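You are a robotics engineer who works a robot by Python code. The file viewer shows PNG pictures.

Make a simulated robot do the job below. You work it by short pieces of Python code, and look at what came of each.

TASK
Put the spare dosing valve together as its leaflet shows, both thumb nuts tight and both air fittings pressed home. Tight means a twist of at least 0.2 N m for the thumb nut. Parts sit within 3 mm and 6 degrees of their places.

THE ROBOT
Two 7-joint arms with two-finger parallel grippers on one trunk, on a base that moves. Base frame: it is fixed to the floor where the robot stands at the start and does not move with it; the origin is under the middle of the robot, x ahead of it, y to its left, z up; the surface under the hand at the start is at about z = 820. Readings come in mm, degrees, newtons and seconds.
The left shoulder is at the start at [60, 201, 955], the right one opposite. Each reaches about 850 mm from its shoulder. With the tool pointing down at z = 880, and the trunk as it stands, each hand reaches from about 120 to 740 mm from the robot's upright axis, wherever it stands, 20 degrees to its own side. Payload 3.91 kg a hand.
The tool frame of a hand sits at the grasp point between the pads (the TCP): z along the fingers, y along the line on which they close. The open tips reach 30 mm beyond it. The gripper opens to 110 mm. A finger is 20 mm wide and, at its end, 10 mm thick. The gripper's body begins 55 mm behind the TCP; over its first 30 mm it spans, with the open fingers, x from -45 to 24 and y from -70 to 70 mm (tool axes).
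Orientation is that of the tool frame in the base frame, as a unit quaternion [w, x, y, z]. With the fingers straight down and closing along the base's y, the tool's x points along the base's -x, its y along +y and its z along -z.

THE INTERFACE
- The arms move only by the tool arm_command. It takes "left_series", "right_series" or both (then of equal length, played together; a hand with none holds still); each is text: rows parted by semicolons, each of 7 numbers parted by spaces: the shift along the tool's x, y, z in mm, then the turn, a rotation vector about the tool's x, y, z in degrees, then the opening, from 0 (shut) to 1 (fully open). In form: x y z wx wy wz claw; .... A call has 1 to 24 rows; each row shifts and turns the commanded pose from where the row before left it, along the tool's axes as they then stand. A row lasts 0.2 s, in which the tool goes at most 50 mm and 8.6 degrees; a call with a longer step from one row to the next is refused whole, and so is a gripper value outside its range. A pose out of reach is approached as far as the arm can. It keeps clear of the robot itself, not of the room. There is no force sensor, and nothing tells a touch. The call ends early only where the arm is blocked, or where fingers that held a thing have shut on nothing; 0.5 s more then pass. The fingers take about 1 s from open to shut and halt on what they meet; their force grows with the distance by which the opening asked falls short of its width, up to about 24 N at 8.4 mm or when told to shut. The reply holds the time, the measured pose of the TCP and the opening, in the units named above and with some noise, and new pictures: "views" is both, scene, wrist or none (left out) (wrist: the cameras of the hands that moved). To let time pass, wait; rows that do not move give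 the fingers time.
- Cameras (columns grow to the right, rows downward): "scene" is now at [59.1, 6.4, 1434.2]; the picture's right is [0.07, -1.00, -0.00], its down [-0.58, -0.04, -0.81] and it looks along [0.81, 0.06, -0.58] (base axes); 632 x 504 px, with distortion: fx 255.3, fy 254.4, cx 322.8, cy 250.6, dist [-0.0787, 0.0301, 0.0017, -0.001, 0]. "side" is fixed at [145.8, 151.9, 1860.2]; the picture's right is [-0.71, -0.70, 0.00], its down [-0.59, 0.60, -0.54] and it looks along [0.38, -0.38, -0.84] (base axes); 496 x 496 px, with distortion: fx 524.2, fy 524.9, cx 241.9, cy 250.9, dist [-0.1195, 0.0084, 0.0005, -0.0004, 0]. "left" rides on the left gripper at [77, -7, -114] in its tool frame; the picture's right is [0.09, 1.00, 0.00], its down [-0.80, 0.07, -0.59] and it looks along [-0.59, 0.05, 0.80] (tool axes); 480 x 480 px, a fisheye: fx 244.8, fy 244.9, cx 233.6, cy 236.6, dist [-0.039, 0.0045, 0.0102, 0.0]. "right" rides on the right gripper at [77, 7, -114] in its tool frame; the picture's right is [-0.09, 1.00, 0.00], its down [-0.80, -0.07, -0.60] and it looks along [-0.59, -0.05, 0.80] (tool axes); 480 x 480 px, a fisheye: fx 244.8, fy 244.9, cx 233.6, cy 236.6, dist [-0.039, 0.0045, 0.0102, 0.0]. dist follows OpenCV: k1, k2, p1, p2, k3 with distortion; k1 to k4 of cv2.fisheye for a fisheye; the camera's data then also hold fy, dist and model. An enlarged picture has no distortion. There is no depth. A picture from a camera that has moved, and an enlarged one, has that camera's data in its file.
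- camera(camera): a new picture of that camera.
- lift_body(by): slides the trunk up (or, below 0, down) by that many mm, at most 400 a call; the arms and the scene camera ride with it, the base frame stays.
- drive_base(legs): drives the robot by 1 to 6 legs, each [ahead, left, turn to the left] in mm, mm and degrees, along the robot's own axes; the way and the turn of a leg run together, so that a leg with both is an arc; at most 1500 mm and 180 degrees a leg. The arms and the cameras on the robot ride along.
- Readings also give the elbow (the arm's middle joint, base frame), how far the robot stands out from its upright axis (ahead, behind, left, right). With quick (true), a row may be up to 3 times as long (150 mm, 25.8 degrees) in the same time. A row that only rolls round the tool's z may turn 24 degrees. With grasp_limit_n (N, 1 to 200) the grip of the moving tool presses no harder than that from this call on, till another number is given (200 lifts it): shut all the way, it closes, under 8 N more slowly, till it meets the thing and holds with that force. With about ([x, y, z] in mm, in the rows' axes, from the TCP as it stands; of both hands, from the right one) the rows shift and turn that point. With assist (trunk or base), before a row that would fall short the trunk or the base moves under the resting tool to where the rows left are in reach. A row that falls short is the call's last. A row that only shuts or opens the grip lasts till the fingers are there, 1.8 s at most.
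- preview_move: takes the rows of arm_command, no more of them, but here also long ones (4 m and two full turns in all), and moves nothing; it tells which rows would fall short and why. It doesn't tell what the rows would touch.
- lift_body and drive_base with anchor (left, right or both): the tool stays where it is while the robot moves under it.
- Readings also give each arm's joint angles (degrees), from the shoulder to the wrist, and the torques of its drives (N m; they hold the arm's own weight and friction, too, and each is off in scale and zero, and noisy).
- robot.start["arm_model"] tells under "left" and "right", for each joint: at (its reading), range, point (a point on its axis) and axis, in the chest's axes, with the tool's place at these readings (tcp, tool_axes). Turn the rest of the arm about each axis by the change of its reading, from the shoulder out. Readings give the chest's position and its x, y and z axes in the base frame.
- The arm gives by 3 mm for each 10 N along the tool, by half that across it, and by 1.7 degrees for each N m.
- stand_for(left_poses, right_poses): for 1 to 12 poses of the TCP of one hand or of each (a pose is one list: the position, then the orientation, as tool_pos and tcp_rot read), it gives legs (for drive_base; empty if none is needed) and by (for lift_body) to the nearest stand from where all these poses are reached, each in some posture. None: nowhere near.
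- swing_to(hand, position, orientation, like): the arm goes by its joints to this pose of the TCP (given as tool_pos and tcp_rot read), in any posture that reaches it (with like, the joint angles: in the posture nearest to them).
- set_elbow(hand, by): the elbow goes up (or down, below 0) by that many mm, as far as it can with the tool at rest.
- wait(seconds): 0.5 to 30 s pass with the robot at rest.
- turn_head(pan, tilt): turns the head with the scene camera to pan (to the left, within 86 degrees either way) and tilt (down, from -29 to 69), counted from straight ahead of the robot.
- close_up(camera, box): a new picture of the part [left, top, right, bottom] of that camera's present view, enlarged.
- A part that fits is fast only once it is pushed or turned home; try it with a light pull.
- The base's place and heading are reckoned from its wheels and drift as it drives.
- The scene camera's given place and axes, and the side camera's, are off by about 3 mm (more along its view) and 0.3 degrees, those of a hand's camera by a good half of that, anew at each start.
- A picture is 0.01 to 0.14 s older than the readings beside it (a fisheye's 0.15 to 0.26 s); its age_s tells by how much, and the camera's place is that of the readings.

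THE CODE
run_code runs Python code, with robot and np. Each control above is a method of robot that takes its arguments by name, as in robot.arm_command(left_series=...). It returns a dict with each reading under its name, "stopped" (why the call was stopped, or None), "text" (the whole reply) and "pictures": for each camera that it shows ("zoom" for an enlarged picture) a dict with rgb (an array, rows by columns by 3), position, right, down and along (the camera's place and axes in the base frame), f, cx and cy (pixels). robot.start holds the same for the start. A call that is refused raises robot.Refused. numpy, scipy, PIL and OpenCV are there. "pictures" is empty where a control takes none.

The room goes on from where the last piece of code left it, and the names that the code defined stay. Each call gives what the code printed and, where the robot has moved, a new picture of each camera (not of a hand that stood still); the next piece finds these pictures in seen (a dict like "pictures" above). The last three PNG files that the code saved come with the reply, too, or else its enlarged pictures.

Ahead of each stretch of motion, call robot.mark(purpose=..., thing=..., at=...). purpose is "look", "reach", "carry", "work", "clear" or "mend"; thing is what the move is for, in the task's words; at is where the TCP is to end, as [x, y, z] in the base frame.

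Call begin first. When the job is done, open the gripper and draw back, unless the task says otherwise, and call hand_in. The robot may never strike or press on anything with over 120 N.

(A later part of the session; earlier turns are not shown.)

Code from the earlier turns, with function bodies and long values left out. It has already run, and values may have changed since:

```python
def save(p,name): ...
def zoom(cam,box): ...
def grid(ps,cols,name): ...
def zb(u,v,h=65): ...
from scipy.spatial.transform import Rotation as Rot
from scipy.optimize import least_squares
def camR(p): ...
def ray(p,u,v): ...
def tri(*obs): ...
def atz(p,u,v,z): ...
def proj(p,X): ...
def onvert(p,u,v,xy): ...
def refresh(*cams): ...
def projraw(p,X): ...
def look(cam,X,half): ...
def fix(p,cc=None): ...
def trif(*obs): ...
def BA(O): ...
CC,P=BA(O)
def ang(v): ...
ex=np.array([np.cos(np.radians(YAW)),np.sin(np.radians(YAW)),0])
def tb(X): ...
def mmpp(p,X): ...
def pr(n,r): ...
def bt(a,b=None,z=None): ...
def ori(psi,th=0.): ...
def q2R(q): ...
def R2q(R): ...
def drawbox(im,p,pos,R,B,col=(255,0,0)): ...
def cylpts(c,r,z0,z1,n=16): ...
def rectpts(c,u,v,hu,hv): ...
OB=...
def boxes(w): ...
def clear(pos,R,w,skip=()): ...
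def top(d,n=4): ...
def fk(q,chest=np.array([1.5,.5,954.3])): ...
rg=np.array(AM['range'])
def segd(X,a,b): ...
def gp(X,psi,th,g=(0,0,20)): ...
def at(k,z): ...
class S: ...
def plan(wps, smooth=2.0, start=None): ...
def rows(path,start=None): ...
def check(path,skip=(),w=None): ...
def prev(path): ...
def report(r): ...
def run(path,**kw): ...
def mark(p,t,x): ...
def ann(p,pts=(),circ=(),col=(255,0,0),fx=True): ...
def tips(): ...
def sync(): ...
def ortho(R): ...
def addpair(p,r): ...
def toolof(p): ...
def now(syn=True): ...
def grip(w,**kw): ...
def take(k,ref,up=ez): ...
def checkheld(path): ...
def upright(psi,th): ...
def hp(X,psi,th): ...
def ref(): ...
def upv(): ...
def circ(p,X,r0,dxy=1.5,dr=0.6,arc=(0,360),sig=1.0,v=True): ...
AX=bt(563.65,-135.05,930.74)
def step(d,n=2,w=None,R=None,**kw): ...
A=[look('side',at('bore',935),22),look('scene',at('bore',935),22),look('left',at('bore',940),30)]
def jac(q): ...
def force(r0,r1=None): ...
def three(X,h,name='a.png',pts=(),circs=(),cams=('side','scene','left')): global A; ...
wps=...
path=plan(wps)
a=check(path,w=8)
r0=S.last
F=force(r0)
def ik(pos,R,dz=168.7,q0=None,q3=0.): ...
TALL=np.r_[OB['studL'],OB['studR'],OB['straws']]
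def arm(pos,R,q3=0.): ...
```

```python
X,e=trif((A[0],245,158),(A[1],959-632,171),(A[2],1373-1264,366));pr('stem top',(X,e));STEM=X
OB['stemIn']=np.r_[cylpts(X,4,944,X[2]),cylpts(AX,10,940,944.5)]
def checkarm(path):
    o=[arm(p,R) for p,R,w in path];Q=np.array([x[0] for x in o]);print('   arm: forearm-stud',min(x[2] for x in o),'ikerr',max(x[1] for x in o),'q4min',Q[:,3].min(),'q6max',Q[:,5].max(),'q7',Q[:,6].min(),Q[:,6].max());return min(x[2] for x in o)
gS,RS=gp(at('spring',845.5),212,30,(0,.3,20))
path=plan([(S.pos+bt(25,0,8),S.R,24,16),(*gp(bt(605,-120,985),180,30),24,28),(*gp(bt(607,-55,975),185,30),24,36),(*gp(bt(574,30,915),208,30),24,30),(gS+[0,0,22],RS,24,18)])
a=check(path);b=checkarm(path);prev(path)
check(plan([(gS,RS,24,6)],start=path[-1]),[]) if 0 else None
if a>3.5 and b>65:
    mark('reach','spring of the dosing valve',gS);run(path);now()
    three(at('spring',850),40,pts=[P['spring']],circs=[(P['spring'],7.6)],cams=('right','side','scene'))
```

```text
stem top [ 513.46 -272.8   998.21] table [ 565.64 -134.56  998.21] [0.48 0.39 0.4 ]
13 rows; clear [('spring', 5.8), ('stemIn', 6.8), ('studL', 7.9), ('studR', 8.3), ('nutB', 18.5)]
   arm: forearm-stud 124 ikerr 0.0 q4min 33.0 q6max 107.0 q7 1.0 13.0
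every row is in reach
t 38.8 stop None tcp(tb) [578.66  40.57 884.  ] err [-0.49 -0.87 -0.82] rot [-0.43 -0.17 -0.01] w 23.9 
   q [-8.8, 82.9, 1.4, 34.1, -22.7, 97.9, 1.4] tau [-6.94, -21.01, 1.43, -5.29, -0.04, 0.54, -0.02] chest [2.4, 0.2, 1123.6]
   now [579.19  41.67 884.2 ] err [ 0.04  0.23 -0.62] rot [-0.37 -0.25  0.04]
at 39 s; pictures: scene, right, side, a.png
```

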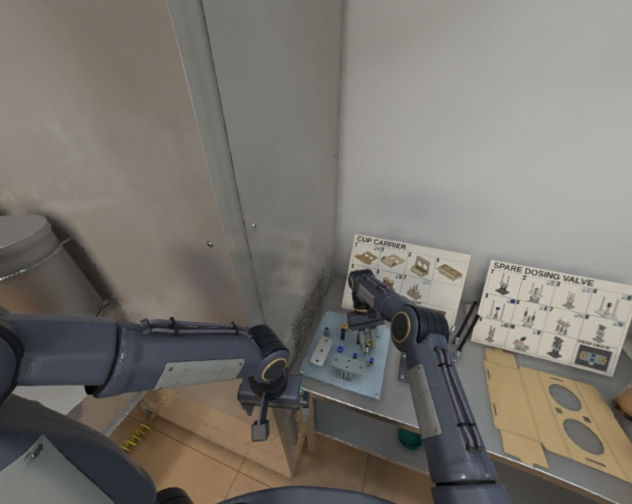

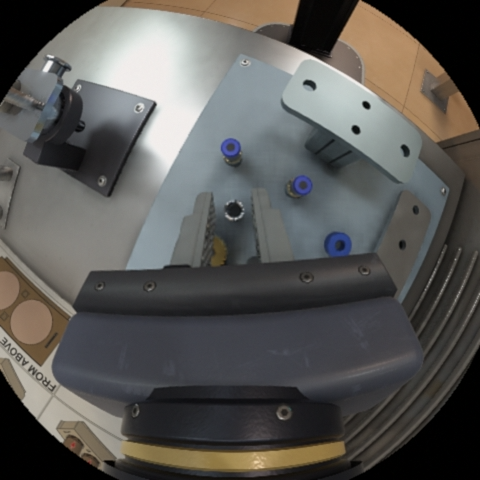

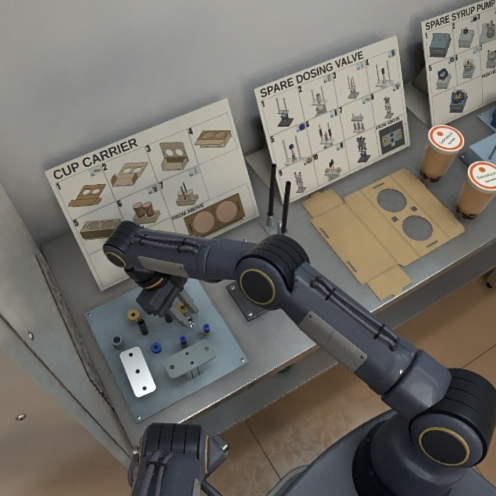

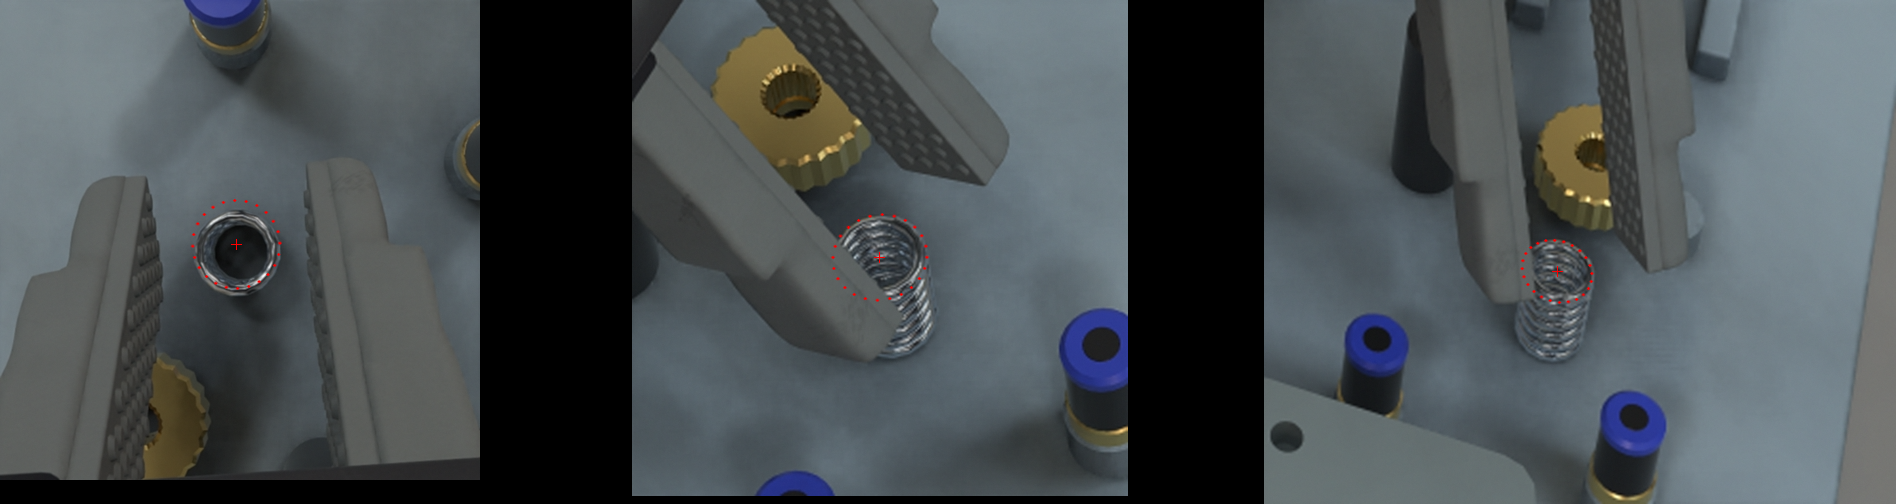

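```python
c=atz(fix(A[0]),237,253,850);c=0.7*c+0.3*P['spring']
gS,RS=gp(at(c,845.8),212,30,(0,.3,20))
path=plan([(gS,RS,24,8)],1.5);check(path);run(path);now()
h2=look('right',P['spring'],14);c2,_=circ(h2,at(c,849.5),7.4,dxy=2,dr=0.3);gy=(S.R.T@(c2-S.pos))[1]-0.3;print('off',gy)
if abs(gy)<2.5:
    run([(S.pos+S.R[:,1]*gy,S.R,20),(S.pos+S.R[:,1]*gy,S.R,0)],grasp_limit_n=14);now()
three(at('spring',850),25,pts=[P['spring']],circs=[(P['spring'],7.6)],cams=('right','side','scene'))
```

```text
5 rows; clear [('spring', 4.0), ('tray', 5.5), ('nutB', 6.3), ('post', 6.6), ('spB', 7.5)]
t 40.1 stop None tcp(tb) [578.99  41.28 863.3 ] err [-1.04 -0.8   0.18] rot [ 0.08  0.05 -0.16] w 23.9 
   q [-8.0, 85.5, 1.4, 32.3, -22.7, 96.8, 0.8] tau [-7.12, -20.98, 1.4, -4.73, -0.04, 0.44, 0.07] chest [2.4, 0.2, 1123.6]
   now [578.91  40.02 864.53] err [-1.13 -2.06  1.41] rot [0.01 0.06 0.05]
   circ right [569.67  35.49 849.5 ] d [-1.73 -1.55] r 6.98 score 4.62
off 0.7518957436251237
t 41.5 stop None tcp(tb) [579.68  40.63 863.3 ] err [ 1.17 -0.03 -1.23] rot [-0.1   0.19 -0.07] w 14.4 
   q [-8.1, 86.0, 1.3, 31.3, -22.6, 97.5, 0.6] tau [-7.69, -20.22, 1.16, -5.32, -0.03, 0.57, 0.01] chest [2.4, 0.2, 1123.6]
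   now [578.41  41.48 864.09] err [-0.1   0.82 -0.44] rot [-0.1   0.19 -0.2 ]
at 42 s; pictures: scene, right, side, a.png
```

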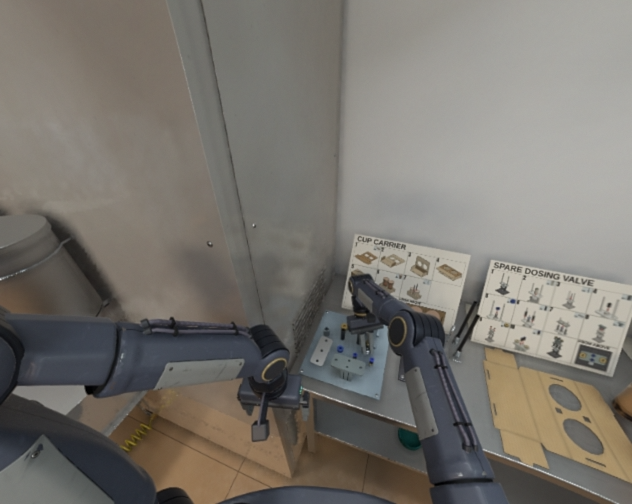

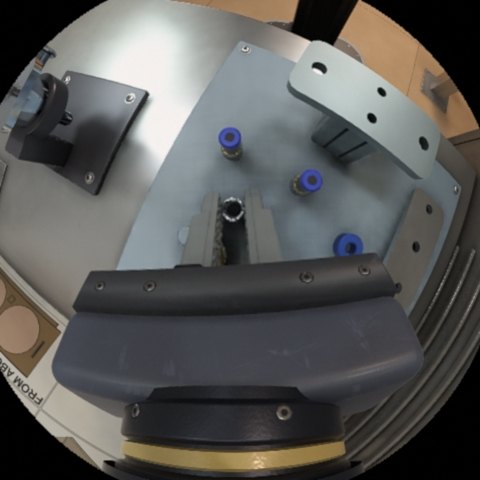

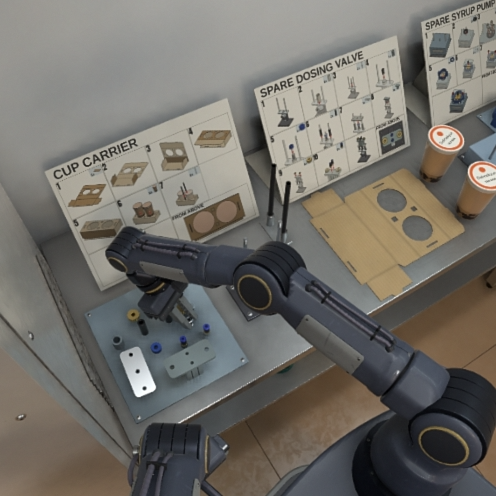

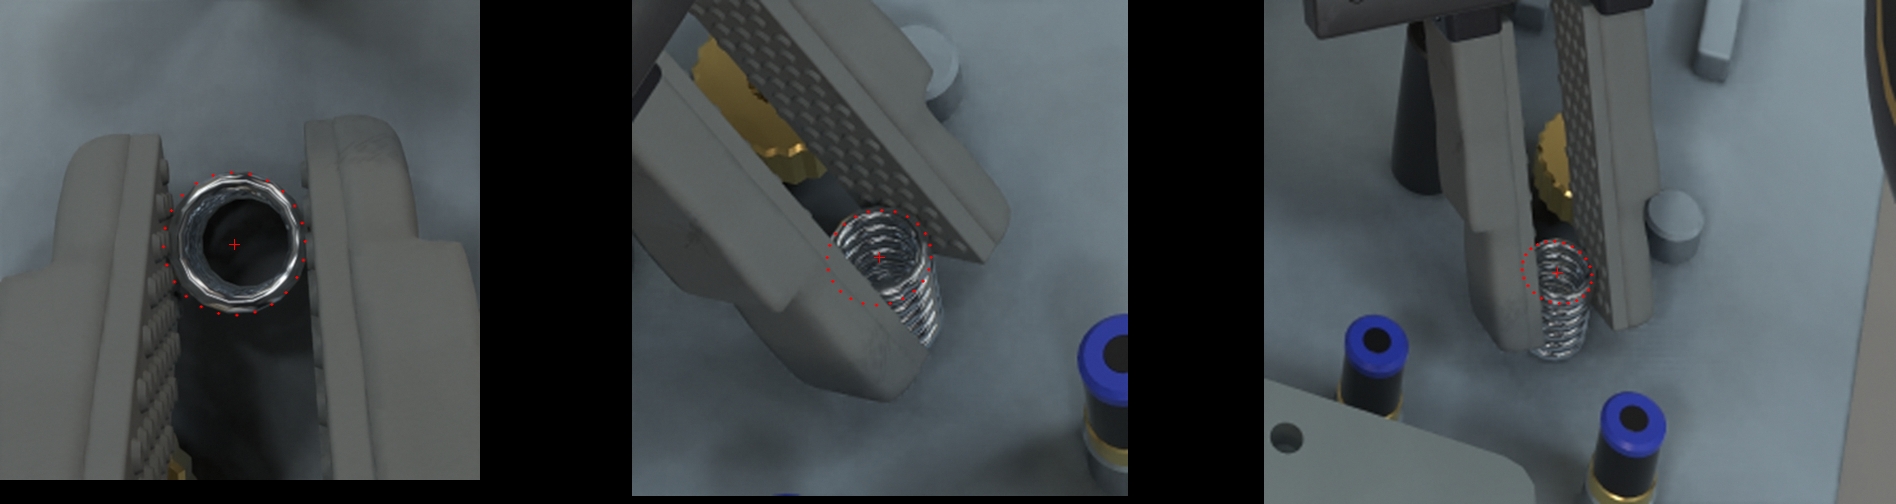

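```python
c=atz(fix(A[0]),238,242,850)
take('spring',at(c,826.4));S.up[1]=0
mark('carry','spring of the dosing valve',hp(at(AX,945),180,30)[0])
T=at(STEM,1005)-0.8*ex
wps=[(S.pos+[0,0,15],S.R,0,12),(S.pos+[0,0,55],S.R,0,25),(*hp(bt(603,-55,1000),185,30),0,36),(*hp(bt(597,-128,1016),180,30),0,30),(*hp(at(T,1014),180,30),0,16),(*hp(T,180,30),0,6)]
path=plan(wps);a=check(path,w=15);checkheld(path);b=checkarm(path);assert a>5 and b>65
run(path);now();print(tb(ref()),tb(upv())*57.3)
three(at(AX,1008),22,pts=[STEM],circs=[(ref(),5.7)],cams=('right','side','scene','left'))
```

```text
held ref in tool [-10.77   0.28  37.35] up [ 50.4    0.09 -86.37]
16 rows; clear [('tray', 7.5), ('nutB', 9.3), ('spB', 9.8), ('studL', 11.3), ('post', 12.1)]
   held clear [('stemIn', 7.6), ('nutB', 17.0), ('studL', 23.4), ('post', 23.9)]
   arm: forearm-stud 117 ikerr 0.0 q4min 31.0 q6max 112.0 q7 0.0 14.0
t 45.7 stop None tcp(tb) [ 573.29 -135.98 1042.4 ] err [-1.08 -1.15 -0.29] rot [ 0.26 -0.09  0.13] w 14.4 
   q [7.4, 51.0, 2.2, 55.6, -14.8, 101.6, 14.7] tau [-6.58, -17.71, 2.1, -5.31, 0.16, 0.53, 0.05] chest [2.1, -0.4, 1126.1]
   now [ 572.45 -135.82 1041.87] err [-1.92 -0.98 -0.82] rot [0.24 0.01 0.07]
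[ 562.91 -135.4  1004.18] [ 0.01 -0.24 57.3 ]
at 46 s; pictures: scene, right, side, a.png
```

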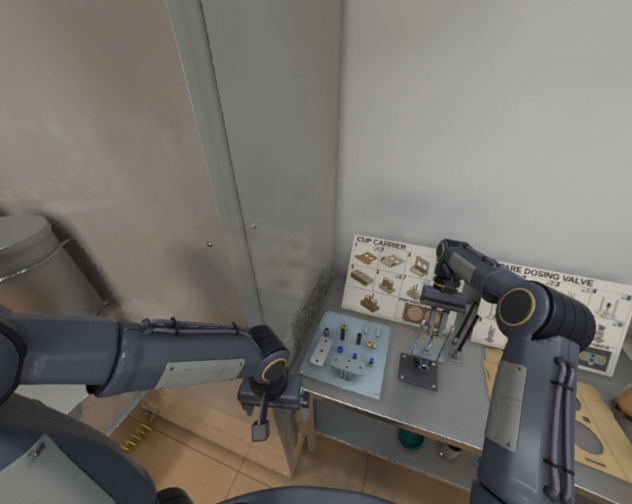

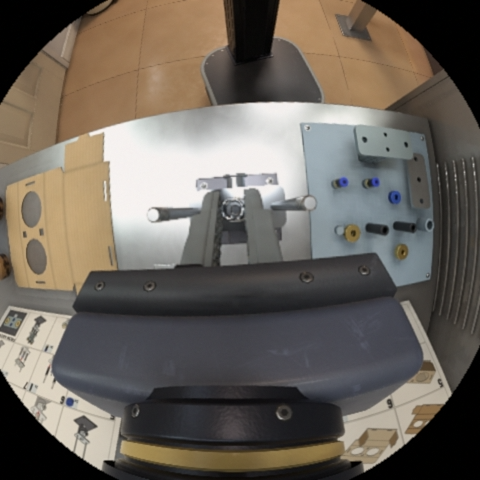

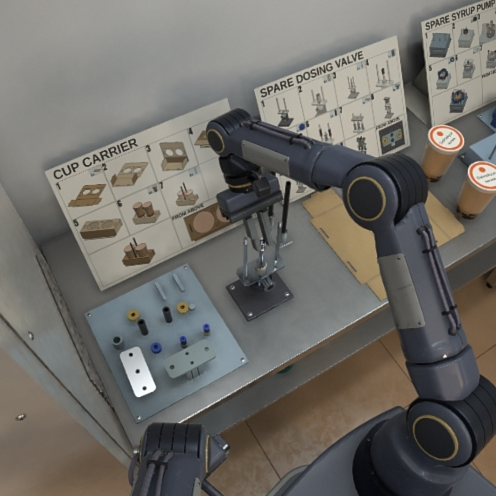

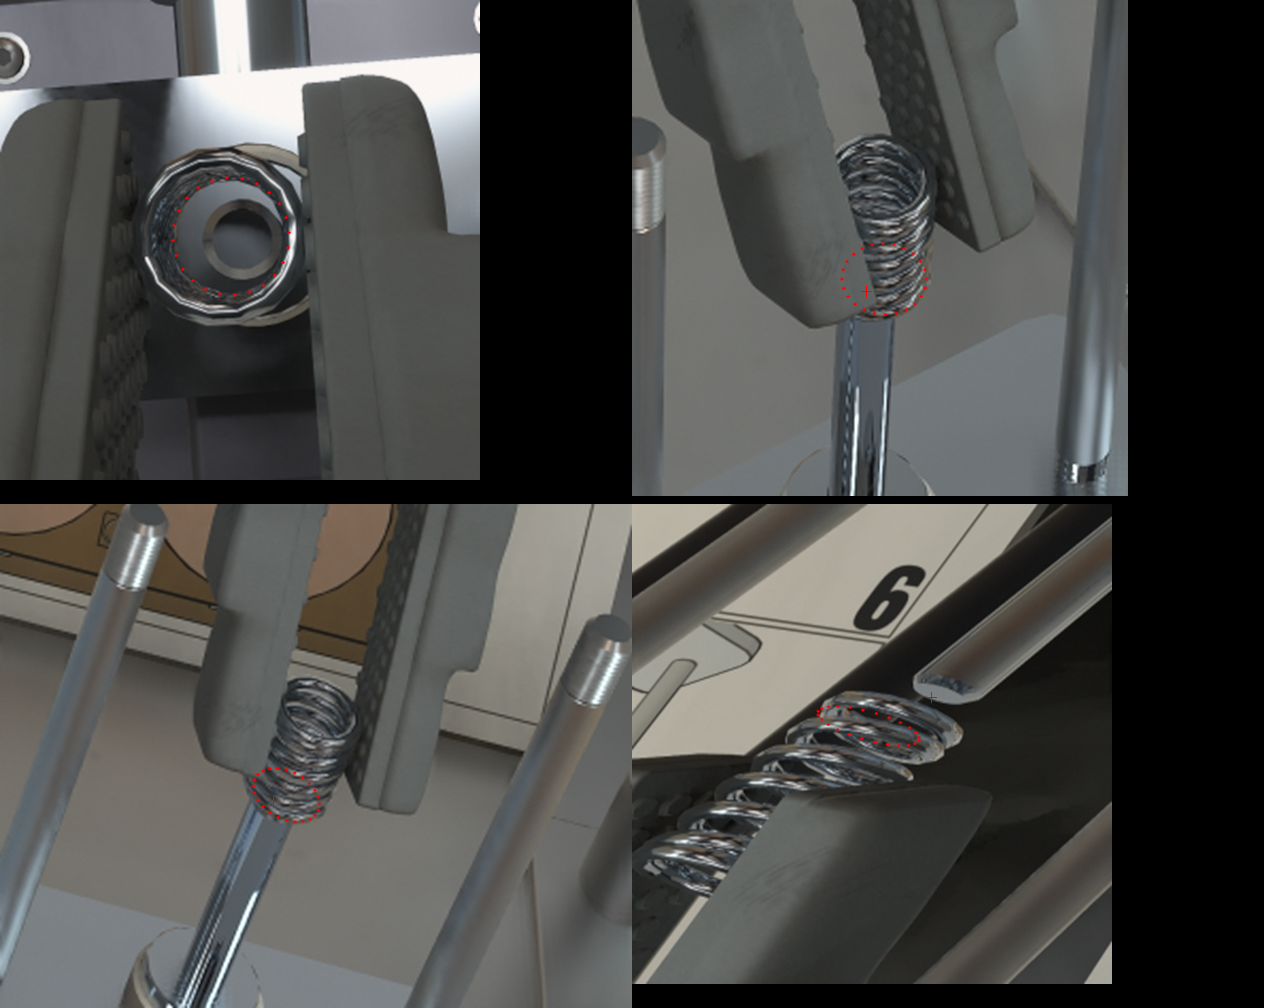

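```python
c=atz(fix(A[0]),243,238,998);print(tb(c));STEM=at(c,999)
r0=S.last
step(at(c,995)-ref(),3);F=force(r0)
if abs(F[2])<5:
    step(at((c+AX)/2,946)-ref(),5);force(r0)
three(at(AX,965),35)
```

```text
[ 563.15 -134.38  998.  ]
t 46.7 stop None tcp(tb) [ 574.07 -133.82 1032.1 ] err [ 1.39  0.98 -0.59] rot [ 0.03 -0.1   0.06] w 14.4 
   q [7.6, 51.7, 2.1, 56.0, -14.8, 100.5, 14.8] tau [-6.85, -17.96, 2.14, -5.06, 0.15, 0.43, 0.08] chest [2.1, -0.4, 1126.1]
   now [ 573.62 -134.26 1032.27] err [ 0.95  0.54 -0.41] rot [ 0.02 -0.05  0.04]
   ref [ 564.12 -133.83  994.58] up [-0.04 -0.26 57.3 ]
   pushes with (table axes) [ 0.19  0.17 -0.3 ]
t 48.1 stop None tcp(tb) [ 574.76 -134.88  982.5 ] err [ 1.86  0.26 -1.2 ] rot [ 0.12 -0.03 -0.01] w 14.4 
   q [9.1, 55.6, 1.5, 57.5, -15.2, 94.8, 14.2] tau [-5.58, -17.77, 1.87, -4.65, 0.02, 0.29, -0.03] chest [2.2, -0.4, 1126.1]
   now [ 574.11 -135.83  983.17] err [ 1.22 -0.69 -0.53] rot [ 0.07 -0.02 -0.08]
   ref [ 564.63 -135.35  945.47] up [-0.06 -0.33 57.3 ]
   pushes with (table axes) [ 0.12 -0.5  -1.9 ]
at 48 s; pictures: scene, right, side, a.png
```

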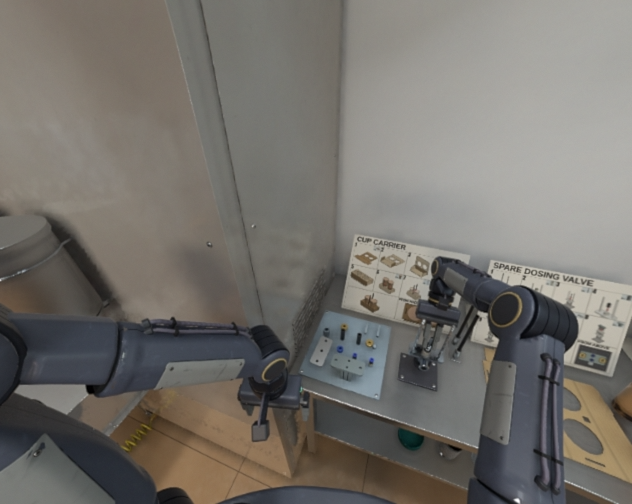

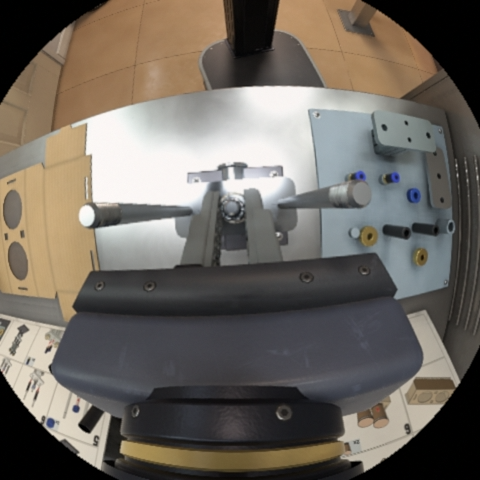

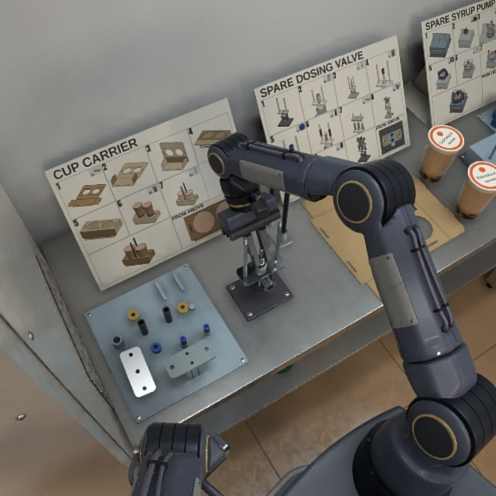

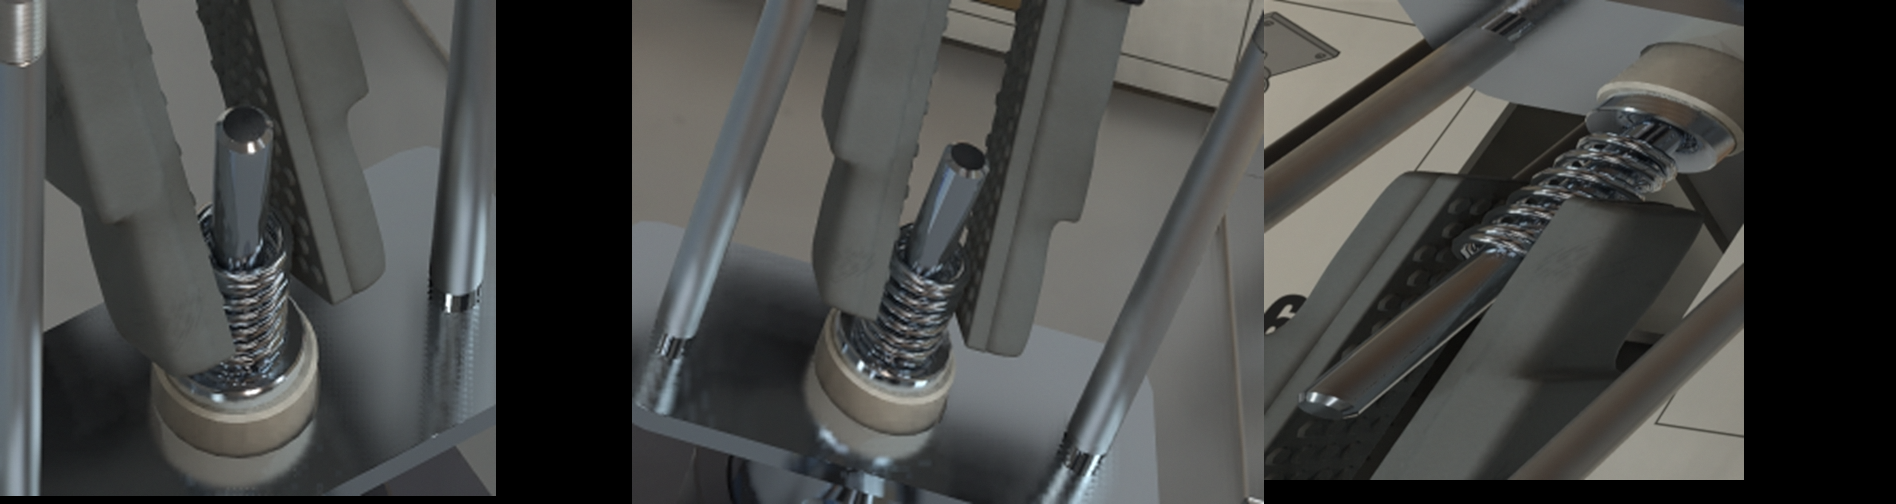

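```python
mark('clear','spring of the dosing valve',S.pos+bt(40,0,10))
run([(S.pos+bt(-0.8,0.2,-1),S.R,0),(S.pos+bt(-0.8,0.2,-1),S.R,26)]);now()
OB['stemIn']=np.r_[cylpts(STEM,4,944,999),cylpts(AX,10,940,944.5),cylpts(AX,7.6,944,968)]
gS,RS=gp(at('collar',842.3),100,30,(0,.3,20))
path=plan([(S.pos+bt(25,0,10),S.R,26,16),(*gp(bt(605,-120,985),180,30),26,28),(*gp(bt(607,-45,985),165,30),28,36),(*gp(bt(570,100,945),115,30),32,36),(gS+[0,0,50],RS,32,28),(gS+[0,0,18],RS,32,16)])
a=check(path);b=checkarm(path)
if a>3.5 and b>65:
    mark('reach','blue collar of the dosing valve',gS);run(path);now()
    three(at('collar',845),40,pts=[P['collar']],circs=[(P['collar'],11)],cams=('right','side','scene'))
    grid([look('left',at(AX,965),40),look('right',P['p2'],60)],2,'b.png')
```

```text
t 49.0 stop None tcp(tb) [ 573.87 -135.83  981.9 ] err [ 0.55 -0.2  -0.27] rot [-0.08  0.08  0.11] w 26.4 
   q [9.1, 55.4, 1.5, 58.1, -15.2, 94.5, 14.2] tau [-6.16, -18.53, 2.18, -4.75, 0.14, 0.48, 0.03] chest [2.1, -0.4, 1126.1]
   now [ 573.85 -135.51  981.56] err [ 0.54  0.13 -0.61] rot [-0.09  0.14 -0.  ]
17 rows; clear [('stemIn', 4.7), ('studR', 6.7), ('studL', 7.4), ('collar', 9.0), ('bushIn', 10.4)]
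   arm: forearm-stud 88 ikerr 0.0 q4min 37.0 q6max 105.0 q7 13.0 88.0
t 52.9 stop None tcp(tb) [556.78 115.06 878.5 ] err [0.32 0.84 0.88] rot [-0.14 -0.11 -0.12] w 32.4 
   q [-4.8, 62.9, 0.3, 77.8, 15.2, 37.0, 87.1] tau [-6.88, -17.87, 3.08, -3.89, 0.36, -0.12, 0.03] chest [2.1, 0.1, 1125.7]
   now [555.35 115.   879.17] err [-1.11  0.78  1.55] rot [-0.15 -0.02 -0.16]
at 53 s; pictures: scene, right, side, a.png, b.png
```

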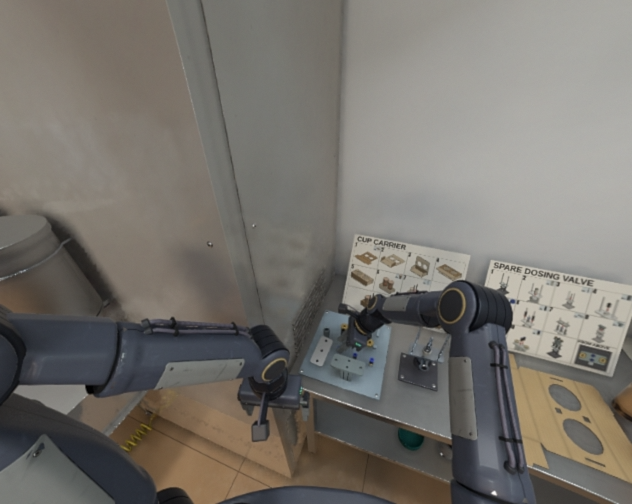

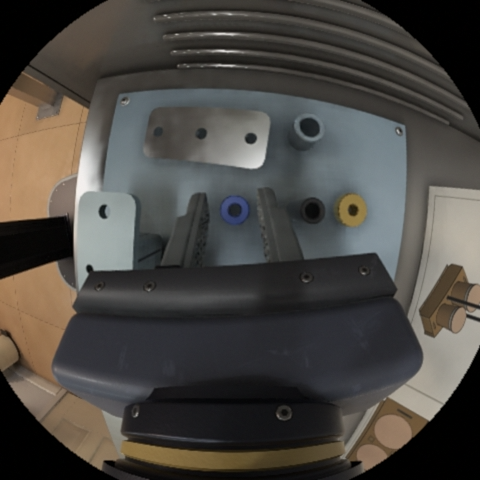

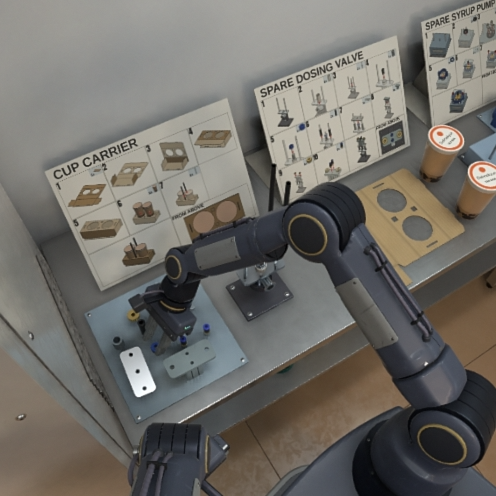

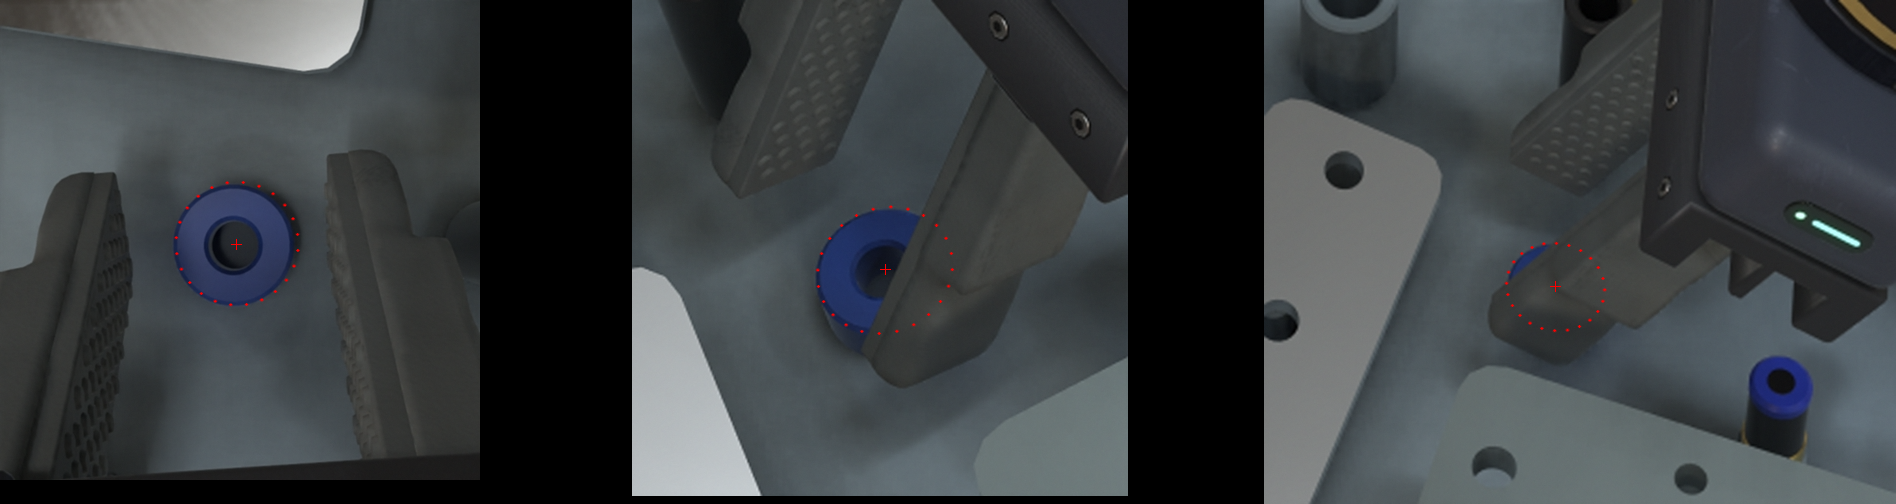

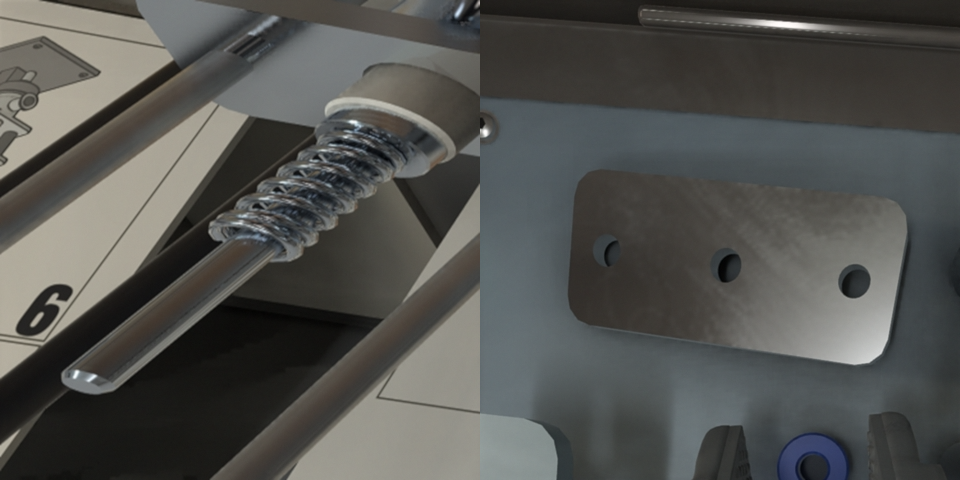

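```python
def pick(k,ztop,zg,ps,th,w,r,wpre,lim=200,gz=20):
    h=look('right',at(k,ztop),r+8);c,_=circ(h,at(k,ztop),r,dxy=2.2,dr=0.3)
    gS,RS=gp(at(c,zg),ps,th,(0,.3,gz))
    path=plan([(gS,RS,w,8)],1.5);assert check(path)>1;run(path);now()
    h2=look('right',c,r+8);c2,_=circ(h2,c,r,dxy=2.4,dr=0.3);gy=(S.R.T@(c2-S.pos))[1]-0.3;print('off',gy)
    assert abs(gy)<2.8
    run([(S.pos+S.R[:,1]*gy,S.R,wpre),(S.pos+S.R[:,1]*gy,S.R,0)],grasp_limit_n=lim);now()
    h3=look('right',c,r+8);c3,r3=circ(h3,c2,r,dxy=2.2,dr=0.3)
    three(at(k,ztop),r+16,circs=[(c3,r3)],cams=('right','side','scene'));return c3
c=pick('collar',838.8,842.2,100,30,32,10.8,27)
```

```text
circ right [554.4  123.78 838.8 ] d [-0.61 -0.34] r 10.89 score 3.08
4 rows; clear [('tray', 1.9), ('collar', 4.0), ('cyl', 9.8), ('spA', 11.1), ('plate', 12.5)]
t 54.0 stop None tcp(tb) [555.32 114.68 858.2 ] err [-0.52  0.8  -1.32] rot [ 0.4  -0.19 -0.  ] w 32.4 
   q [-3.1, 65.2, 1.3, 77.5, 15.6, 34.9, 85.0] tau [-6.82, -18.15, 3.11, -3.66, 0.36, -0.1, -0.01] chest [2.1, 0.0, 1125.7]
   now [555.21 113.69 857.74] err [-0.64 -0.19 -1.78] rot [ 0.42 -0.26  0.02]
   circ right [555.   123.66 838.8 ] d [ 0.6  -0.12] r 10.68 score 3.03
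off 1.1262120024447864
t 54.6 stop None tcp(tb) [557.2  113.83 858.9 ] err [ 0.88 -0.05  1.15] rot [-0.02  0.07 -0.03] w 20.9 
   q [-3.0, 65.3, 1.2, 77.1, 15.6, 35.3, 85.0] tau [-6.05, -17.24, 2.76, -3.98, 0.22, -0.03, 0.0] chest [2.5, 0.1, 1124.2]
   now [556.39 112.92 859.34] err [ 0.08 -0.96  1.59] rot [0.02 0.02 0.  ]
   circ right [555.02 123.56 838.8 ] d [ 0.02 -0.1 ] r 10.89 score 2.92
at 55 s; pictures: scene, right, side, a.png
```

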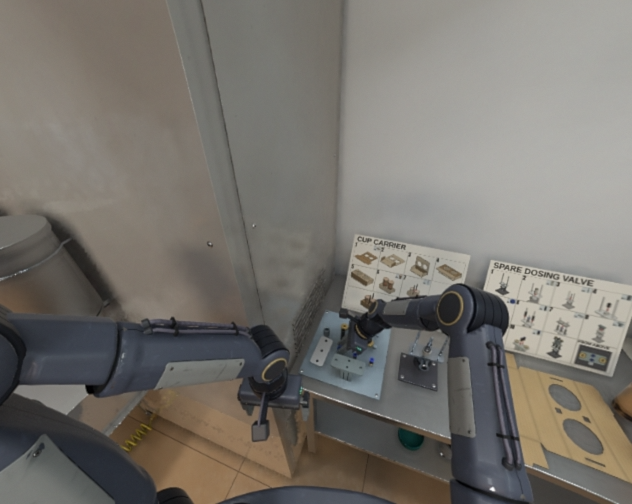

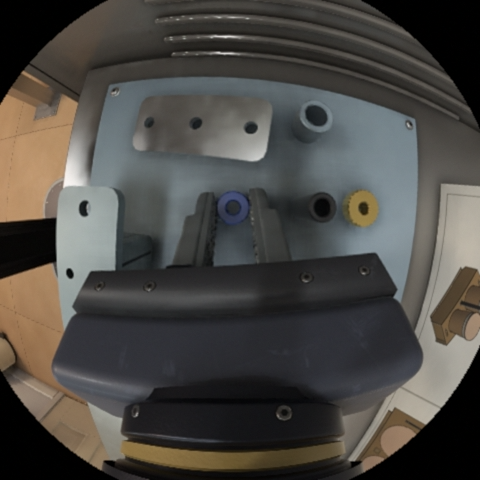

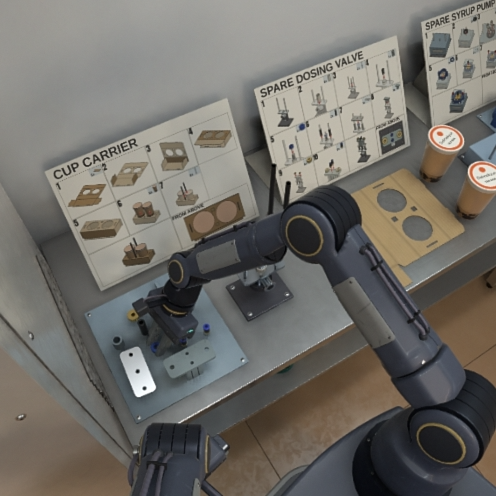

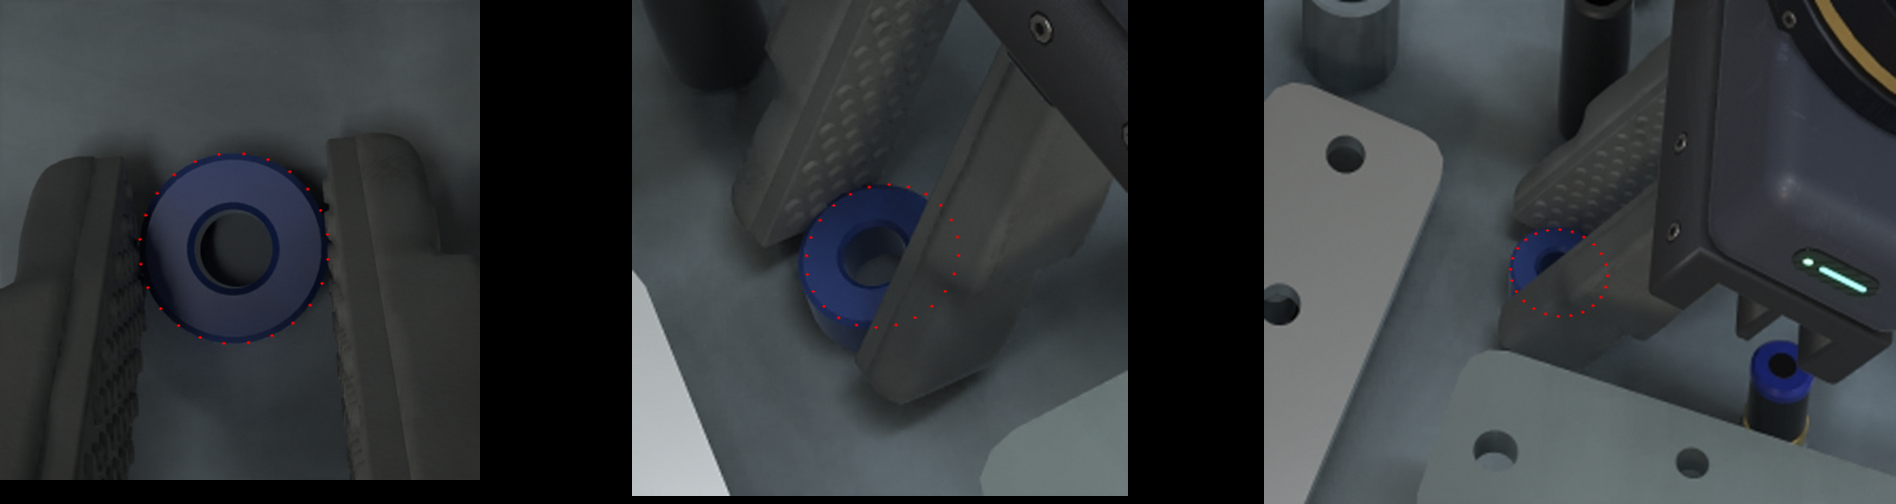

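```python
PL1=[look('right',P['p2'],60),look('side',P['p2'],60),look('scene',P['p2'],60)]
take('collar',at(c,826.4));S.up[1]=0
mark('carry','blue collar of the dosing valve',hp(at(AX,969),180,30)[0])
T=at(STEM,1005)
wps=[(S.pos+[0,0,15],S.R,0,12),(S.pos+[0,0,70],S.R,0,28),(*hp(bt(575,85,945),120,30),0,36),(*hp(bt(605,-50,1000),165,30),0,36),(*hp(bt(599,-128,1016),180,30),0,30),(*hp(at(T,1014),180,30),0,16),(*hp(T,180,30),0,6)]
path=plan(wps);a=check(path,w=22);checkheld(path);b=checkarm(path);assert a>1 and b>65
run(path);now();print(tb(ref()),tb(upv())*57.3)
three(at(AX,1005),15,circs=[(ref(),4.5)],cams=('right','side','left'))
```

```text
held ref in tool [-7.42  0.32 33.84] up [ 50.59   0.54 -86.26]
20 rows; clear [('tray', 2.7), ('studL', 7.9), ('studR', 9.5), ('cyl', 10.3), ('stemIn', 11.0)]
   held clear [('stemIn', 9.0), ('plate', 20.4), ('studL', 21.0), ('studR', 24.0)]
   arm: forearm-stud 80 ikerr 0.0 q4min 36.0 q6max 110.0 q7 13.0 88.0
t 58.9 stop None tcp(tb) [ 576.53 -132.55 1038.1 ] err [2.61 2.15 0.17] rot [-0.33 -0.03  0.28] w 21.2 
   q [6.5, 52.1, 1.1, 54.4, -14.4, 102.1, 14.6] tau [-5.99, -17.71, 1.71, -5.18, 0.08, 0.42, 0.03] chest [2.5, -0.4, 1124.2]
   now [ 574.74 -132.35 1038.68] err [0.82 2.35 0.76] rot [-0.24  0.05  0.3 ]
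[ 563.93 -132.22 1005.77] [ 0.16  0.24 57.3 ]
at 59 s; pictures: scene, right, side, a.png
```

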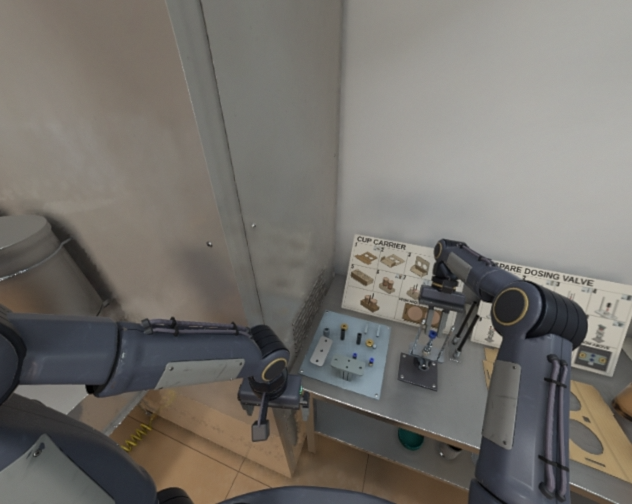

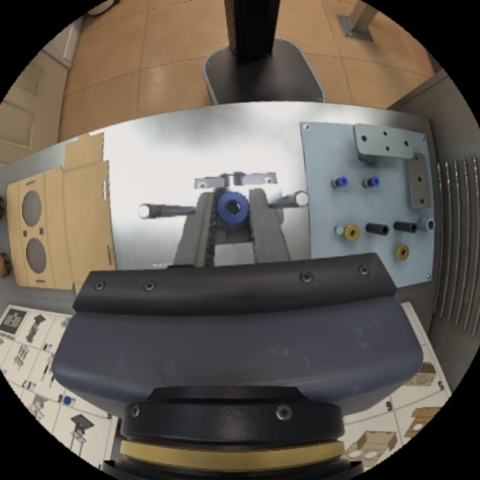

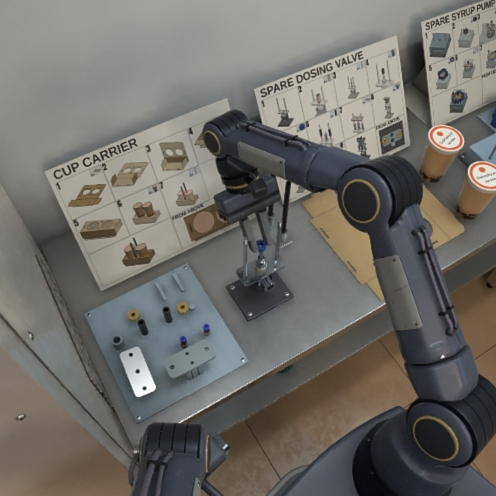

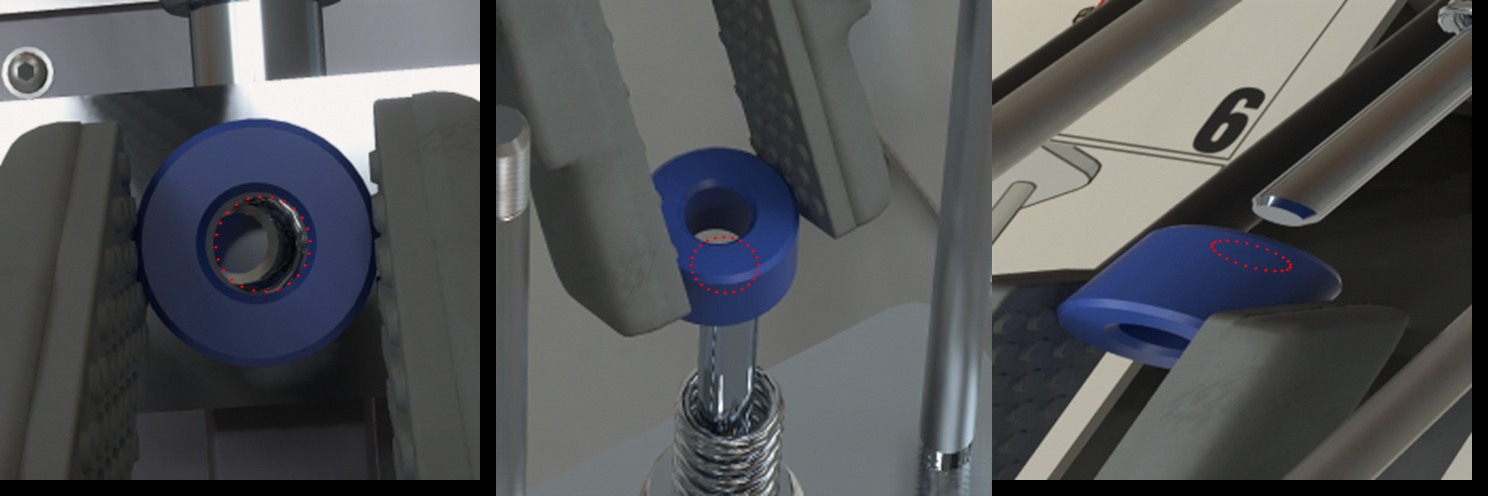

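```python
c=atz(fix(A[0]),238,245,999);c,_=circ(A[0],c,2.9,dxy=.6,dr=.2);print(tb(c-ref()))
step(at(c,1001.3)-ref())
h=look('right',at(ref(),1000),8);c,r_=circ(h,at(c,999),2.9,dxy=1.5,dr=.15);print(tb(c-ref()))
three(at(AX,1003),12,circs=[(at(ref(),999),2.9)],cams=('right','left'))
```

```text
circ right [ 563.56 -135.08  999.  ] d [-0.21 -0.12] r 3.03 score 2.96
[-0.37 -2.86 -6.77]
t 59.7 stop None tcp(tb) [ 574.41 -136.31 1034.3 ] err [ 0.03 -1.1   0.08] rot [-0.04  0.14 -0.15] w 21.2 
   q [7.0, 52.0, 1.0, 55.1, -14.5, 101.4, 14.3] tau [-6.19, -17.37, 2.01, -5.59, 0.07, 0.44, 0.0] chest [1.8, -0.2, 1123.8]
   now [ 574.82 -137.45 1033.68] err [ 0.45 -2.25 -0.53] rot [-0.03  0.03 -0.15]
   ref [ 563.99 -137.31 1000.77] up [ 0.19  0.27 57.3 ]
   circ right [ 564.49 -136.46  999.  ] d [ 0.93 -1.38] r 2.84 score 3.04
[ 0.5   0.85 -1.77]
at 60 s; pictures: scene, right, side, a.png
```

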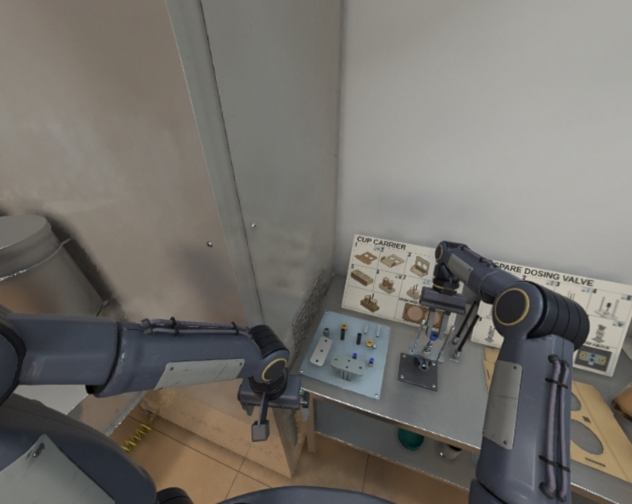

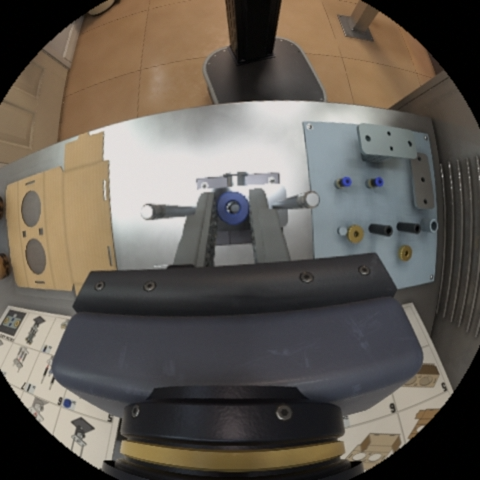

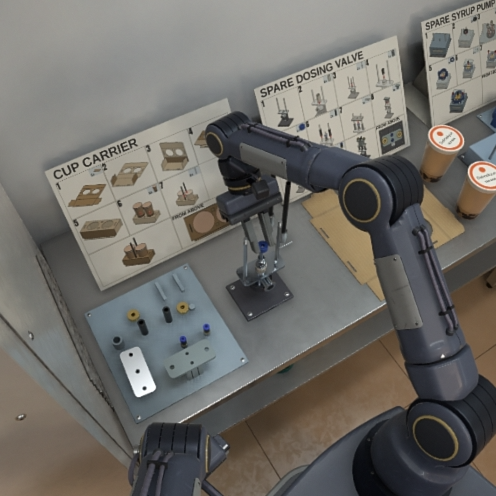

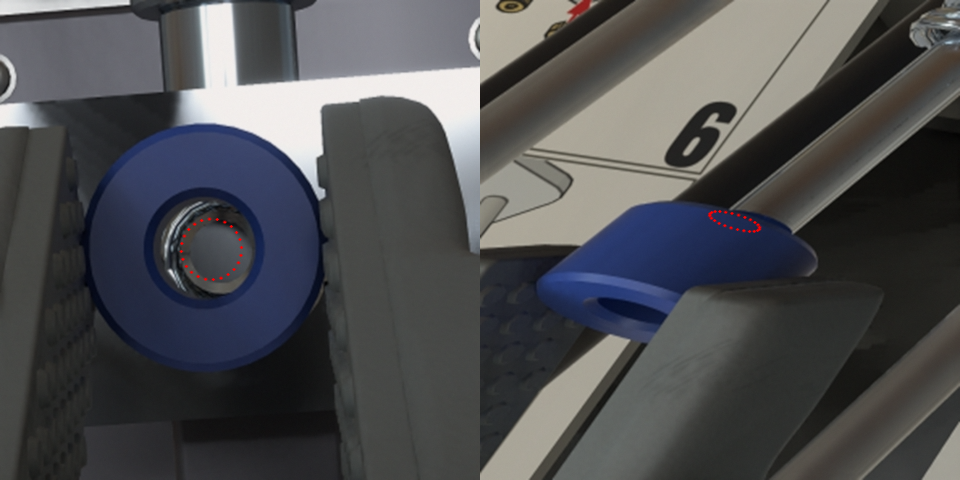

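```python
r0=S.last;d=bt(0.4,0.7,0)
run([(S.pos+d+[0,0,z],S.R,0) for z in(-1,-4,-8,-12)]);now();print(tb(ref()));F=force(r0)
if abs(F[2])<5:
    d=at(AX,0)-at(ref(),0);step(0.4*d+[0,0,969-ref()[2]],3);force(r0)
three(at(AX,975),35)
```

```text
t 60.8 stop None tcp(tb) [ 574.11 -135.56 1021.9 ] err [-1.11  1.19  0.22] rot [ 0.05 -0.1   0.1 ] w 21.2 
   q [7.2, 52.9, 0.9, 55.5, -14.6, 100.1, 14.3] tau [-6.65, -17.97, 1.88, -4.92, 0.08, 0.44, 0.05] chest [1.8, -0.2, 1123.8]
   now [ 576.67 -135.45 1022.99] err [1.45 1.3  1.3 ] rot [-0.02  0.    0.05]
[ 565.84 -135.33  990.08]
   pushes with (table axes) [-0.55  0.02 -0.3 ]
t 61.8 stop None tcp(tb) [ 575.26 -134.43 1002.  ] err [-0.53  0.91  0.09] rot [ 0.13  0.01 -0.09] w 21.2 
   q [7.9, 54.4, 0.6, 56.5, -14.7, 97.5, 14.1] tau [-6.16, -17.61, 1.79, -5.06, -0.01, 0.44, 0.01] chest [1.8, -0.1, 1123.8]
   now [ 574.87 -134.7  1002.38] err [-0.92  0.64  0.47] rot [-0.02  0.06  0.02]
   ref [ 564.   -134.6   969.48] up [ 0.25  0.31 57.3 ]
   pushes with (table axes) [-0.47 -0.39 -0.6 ]
at 62 s; pictures: scene, right, side, a.png
```

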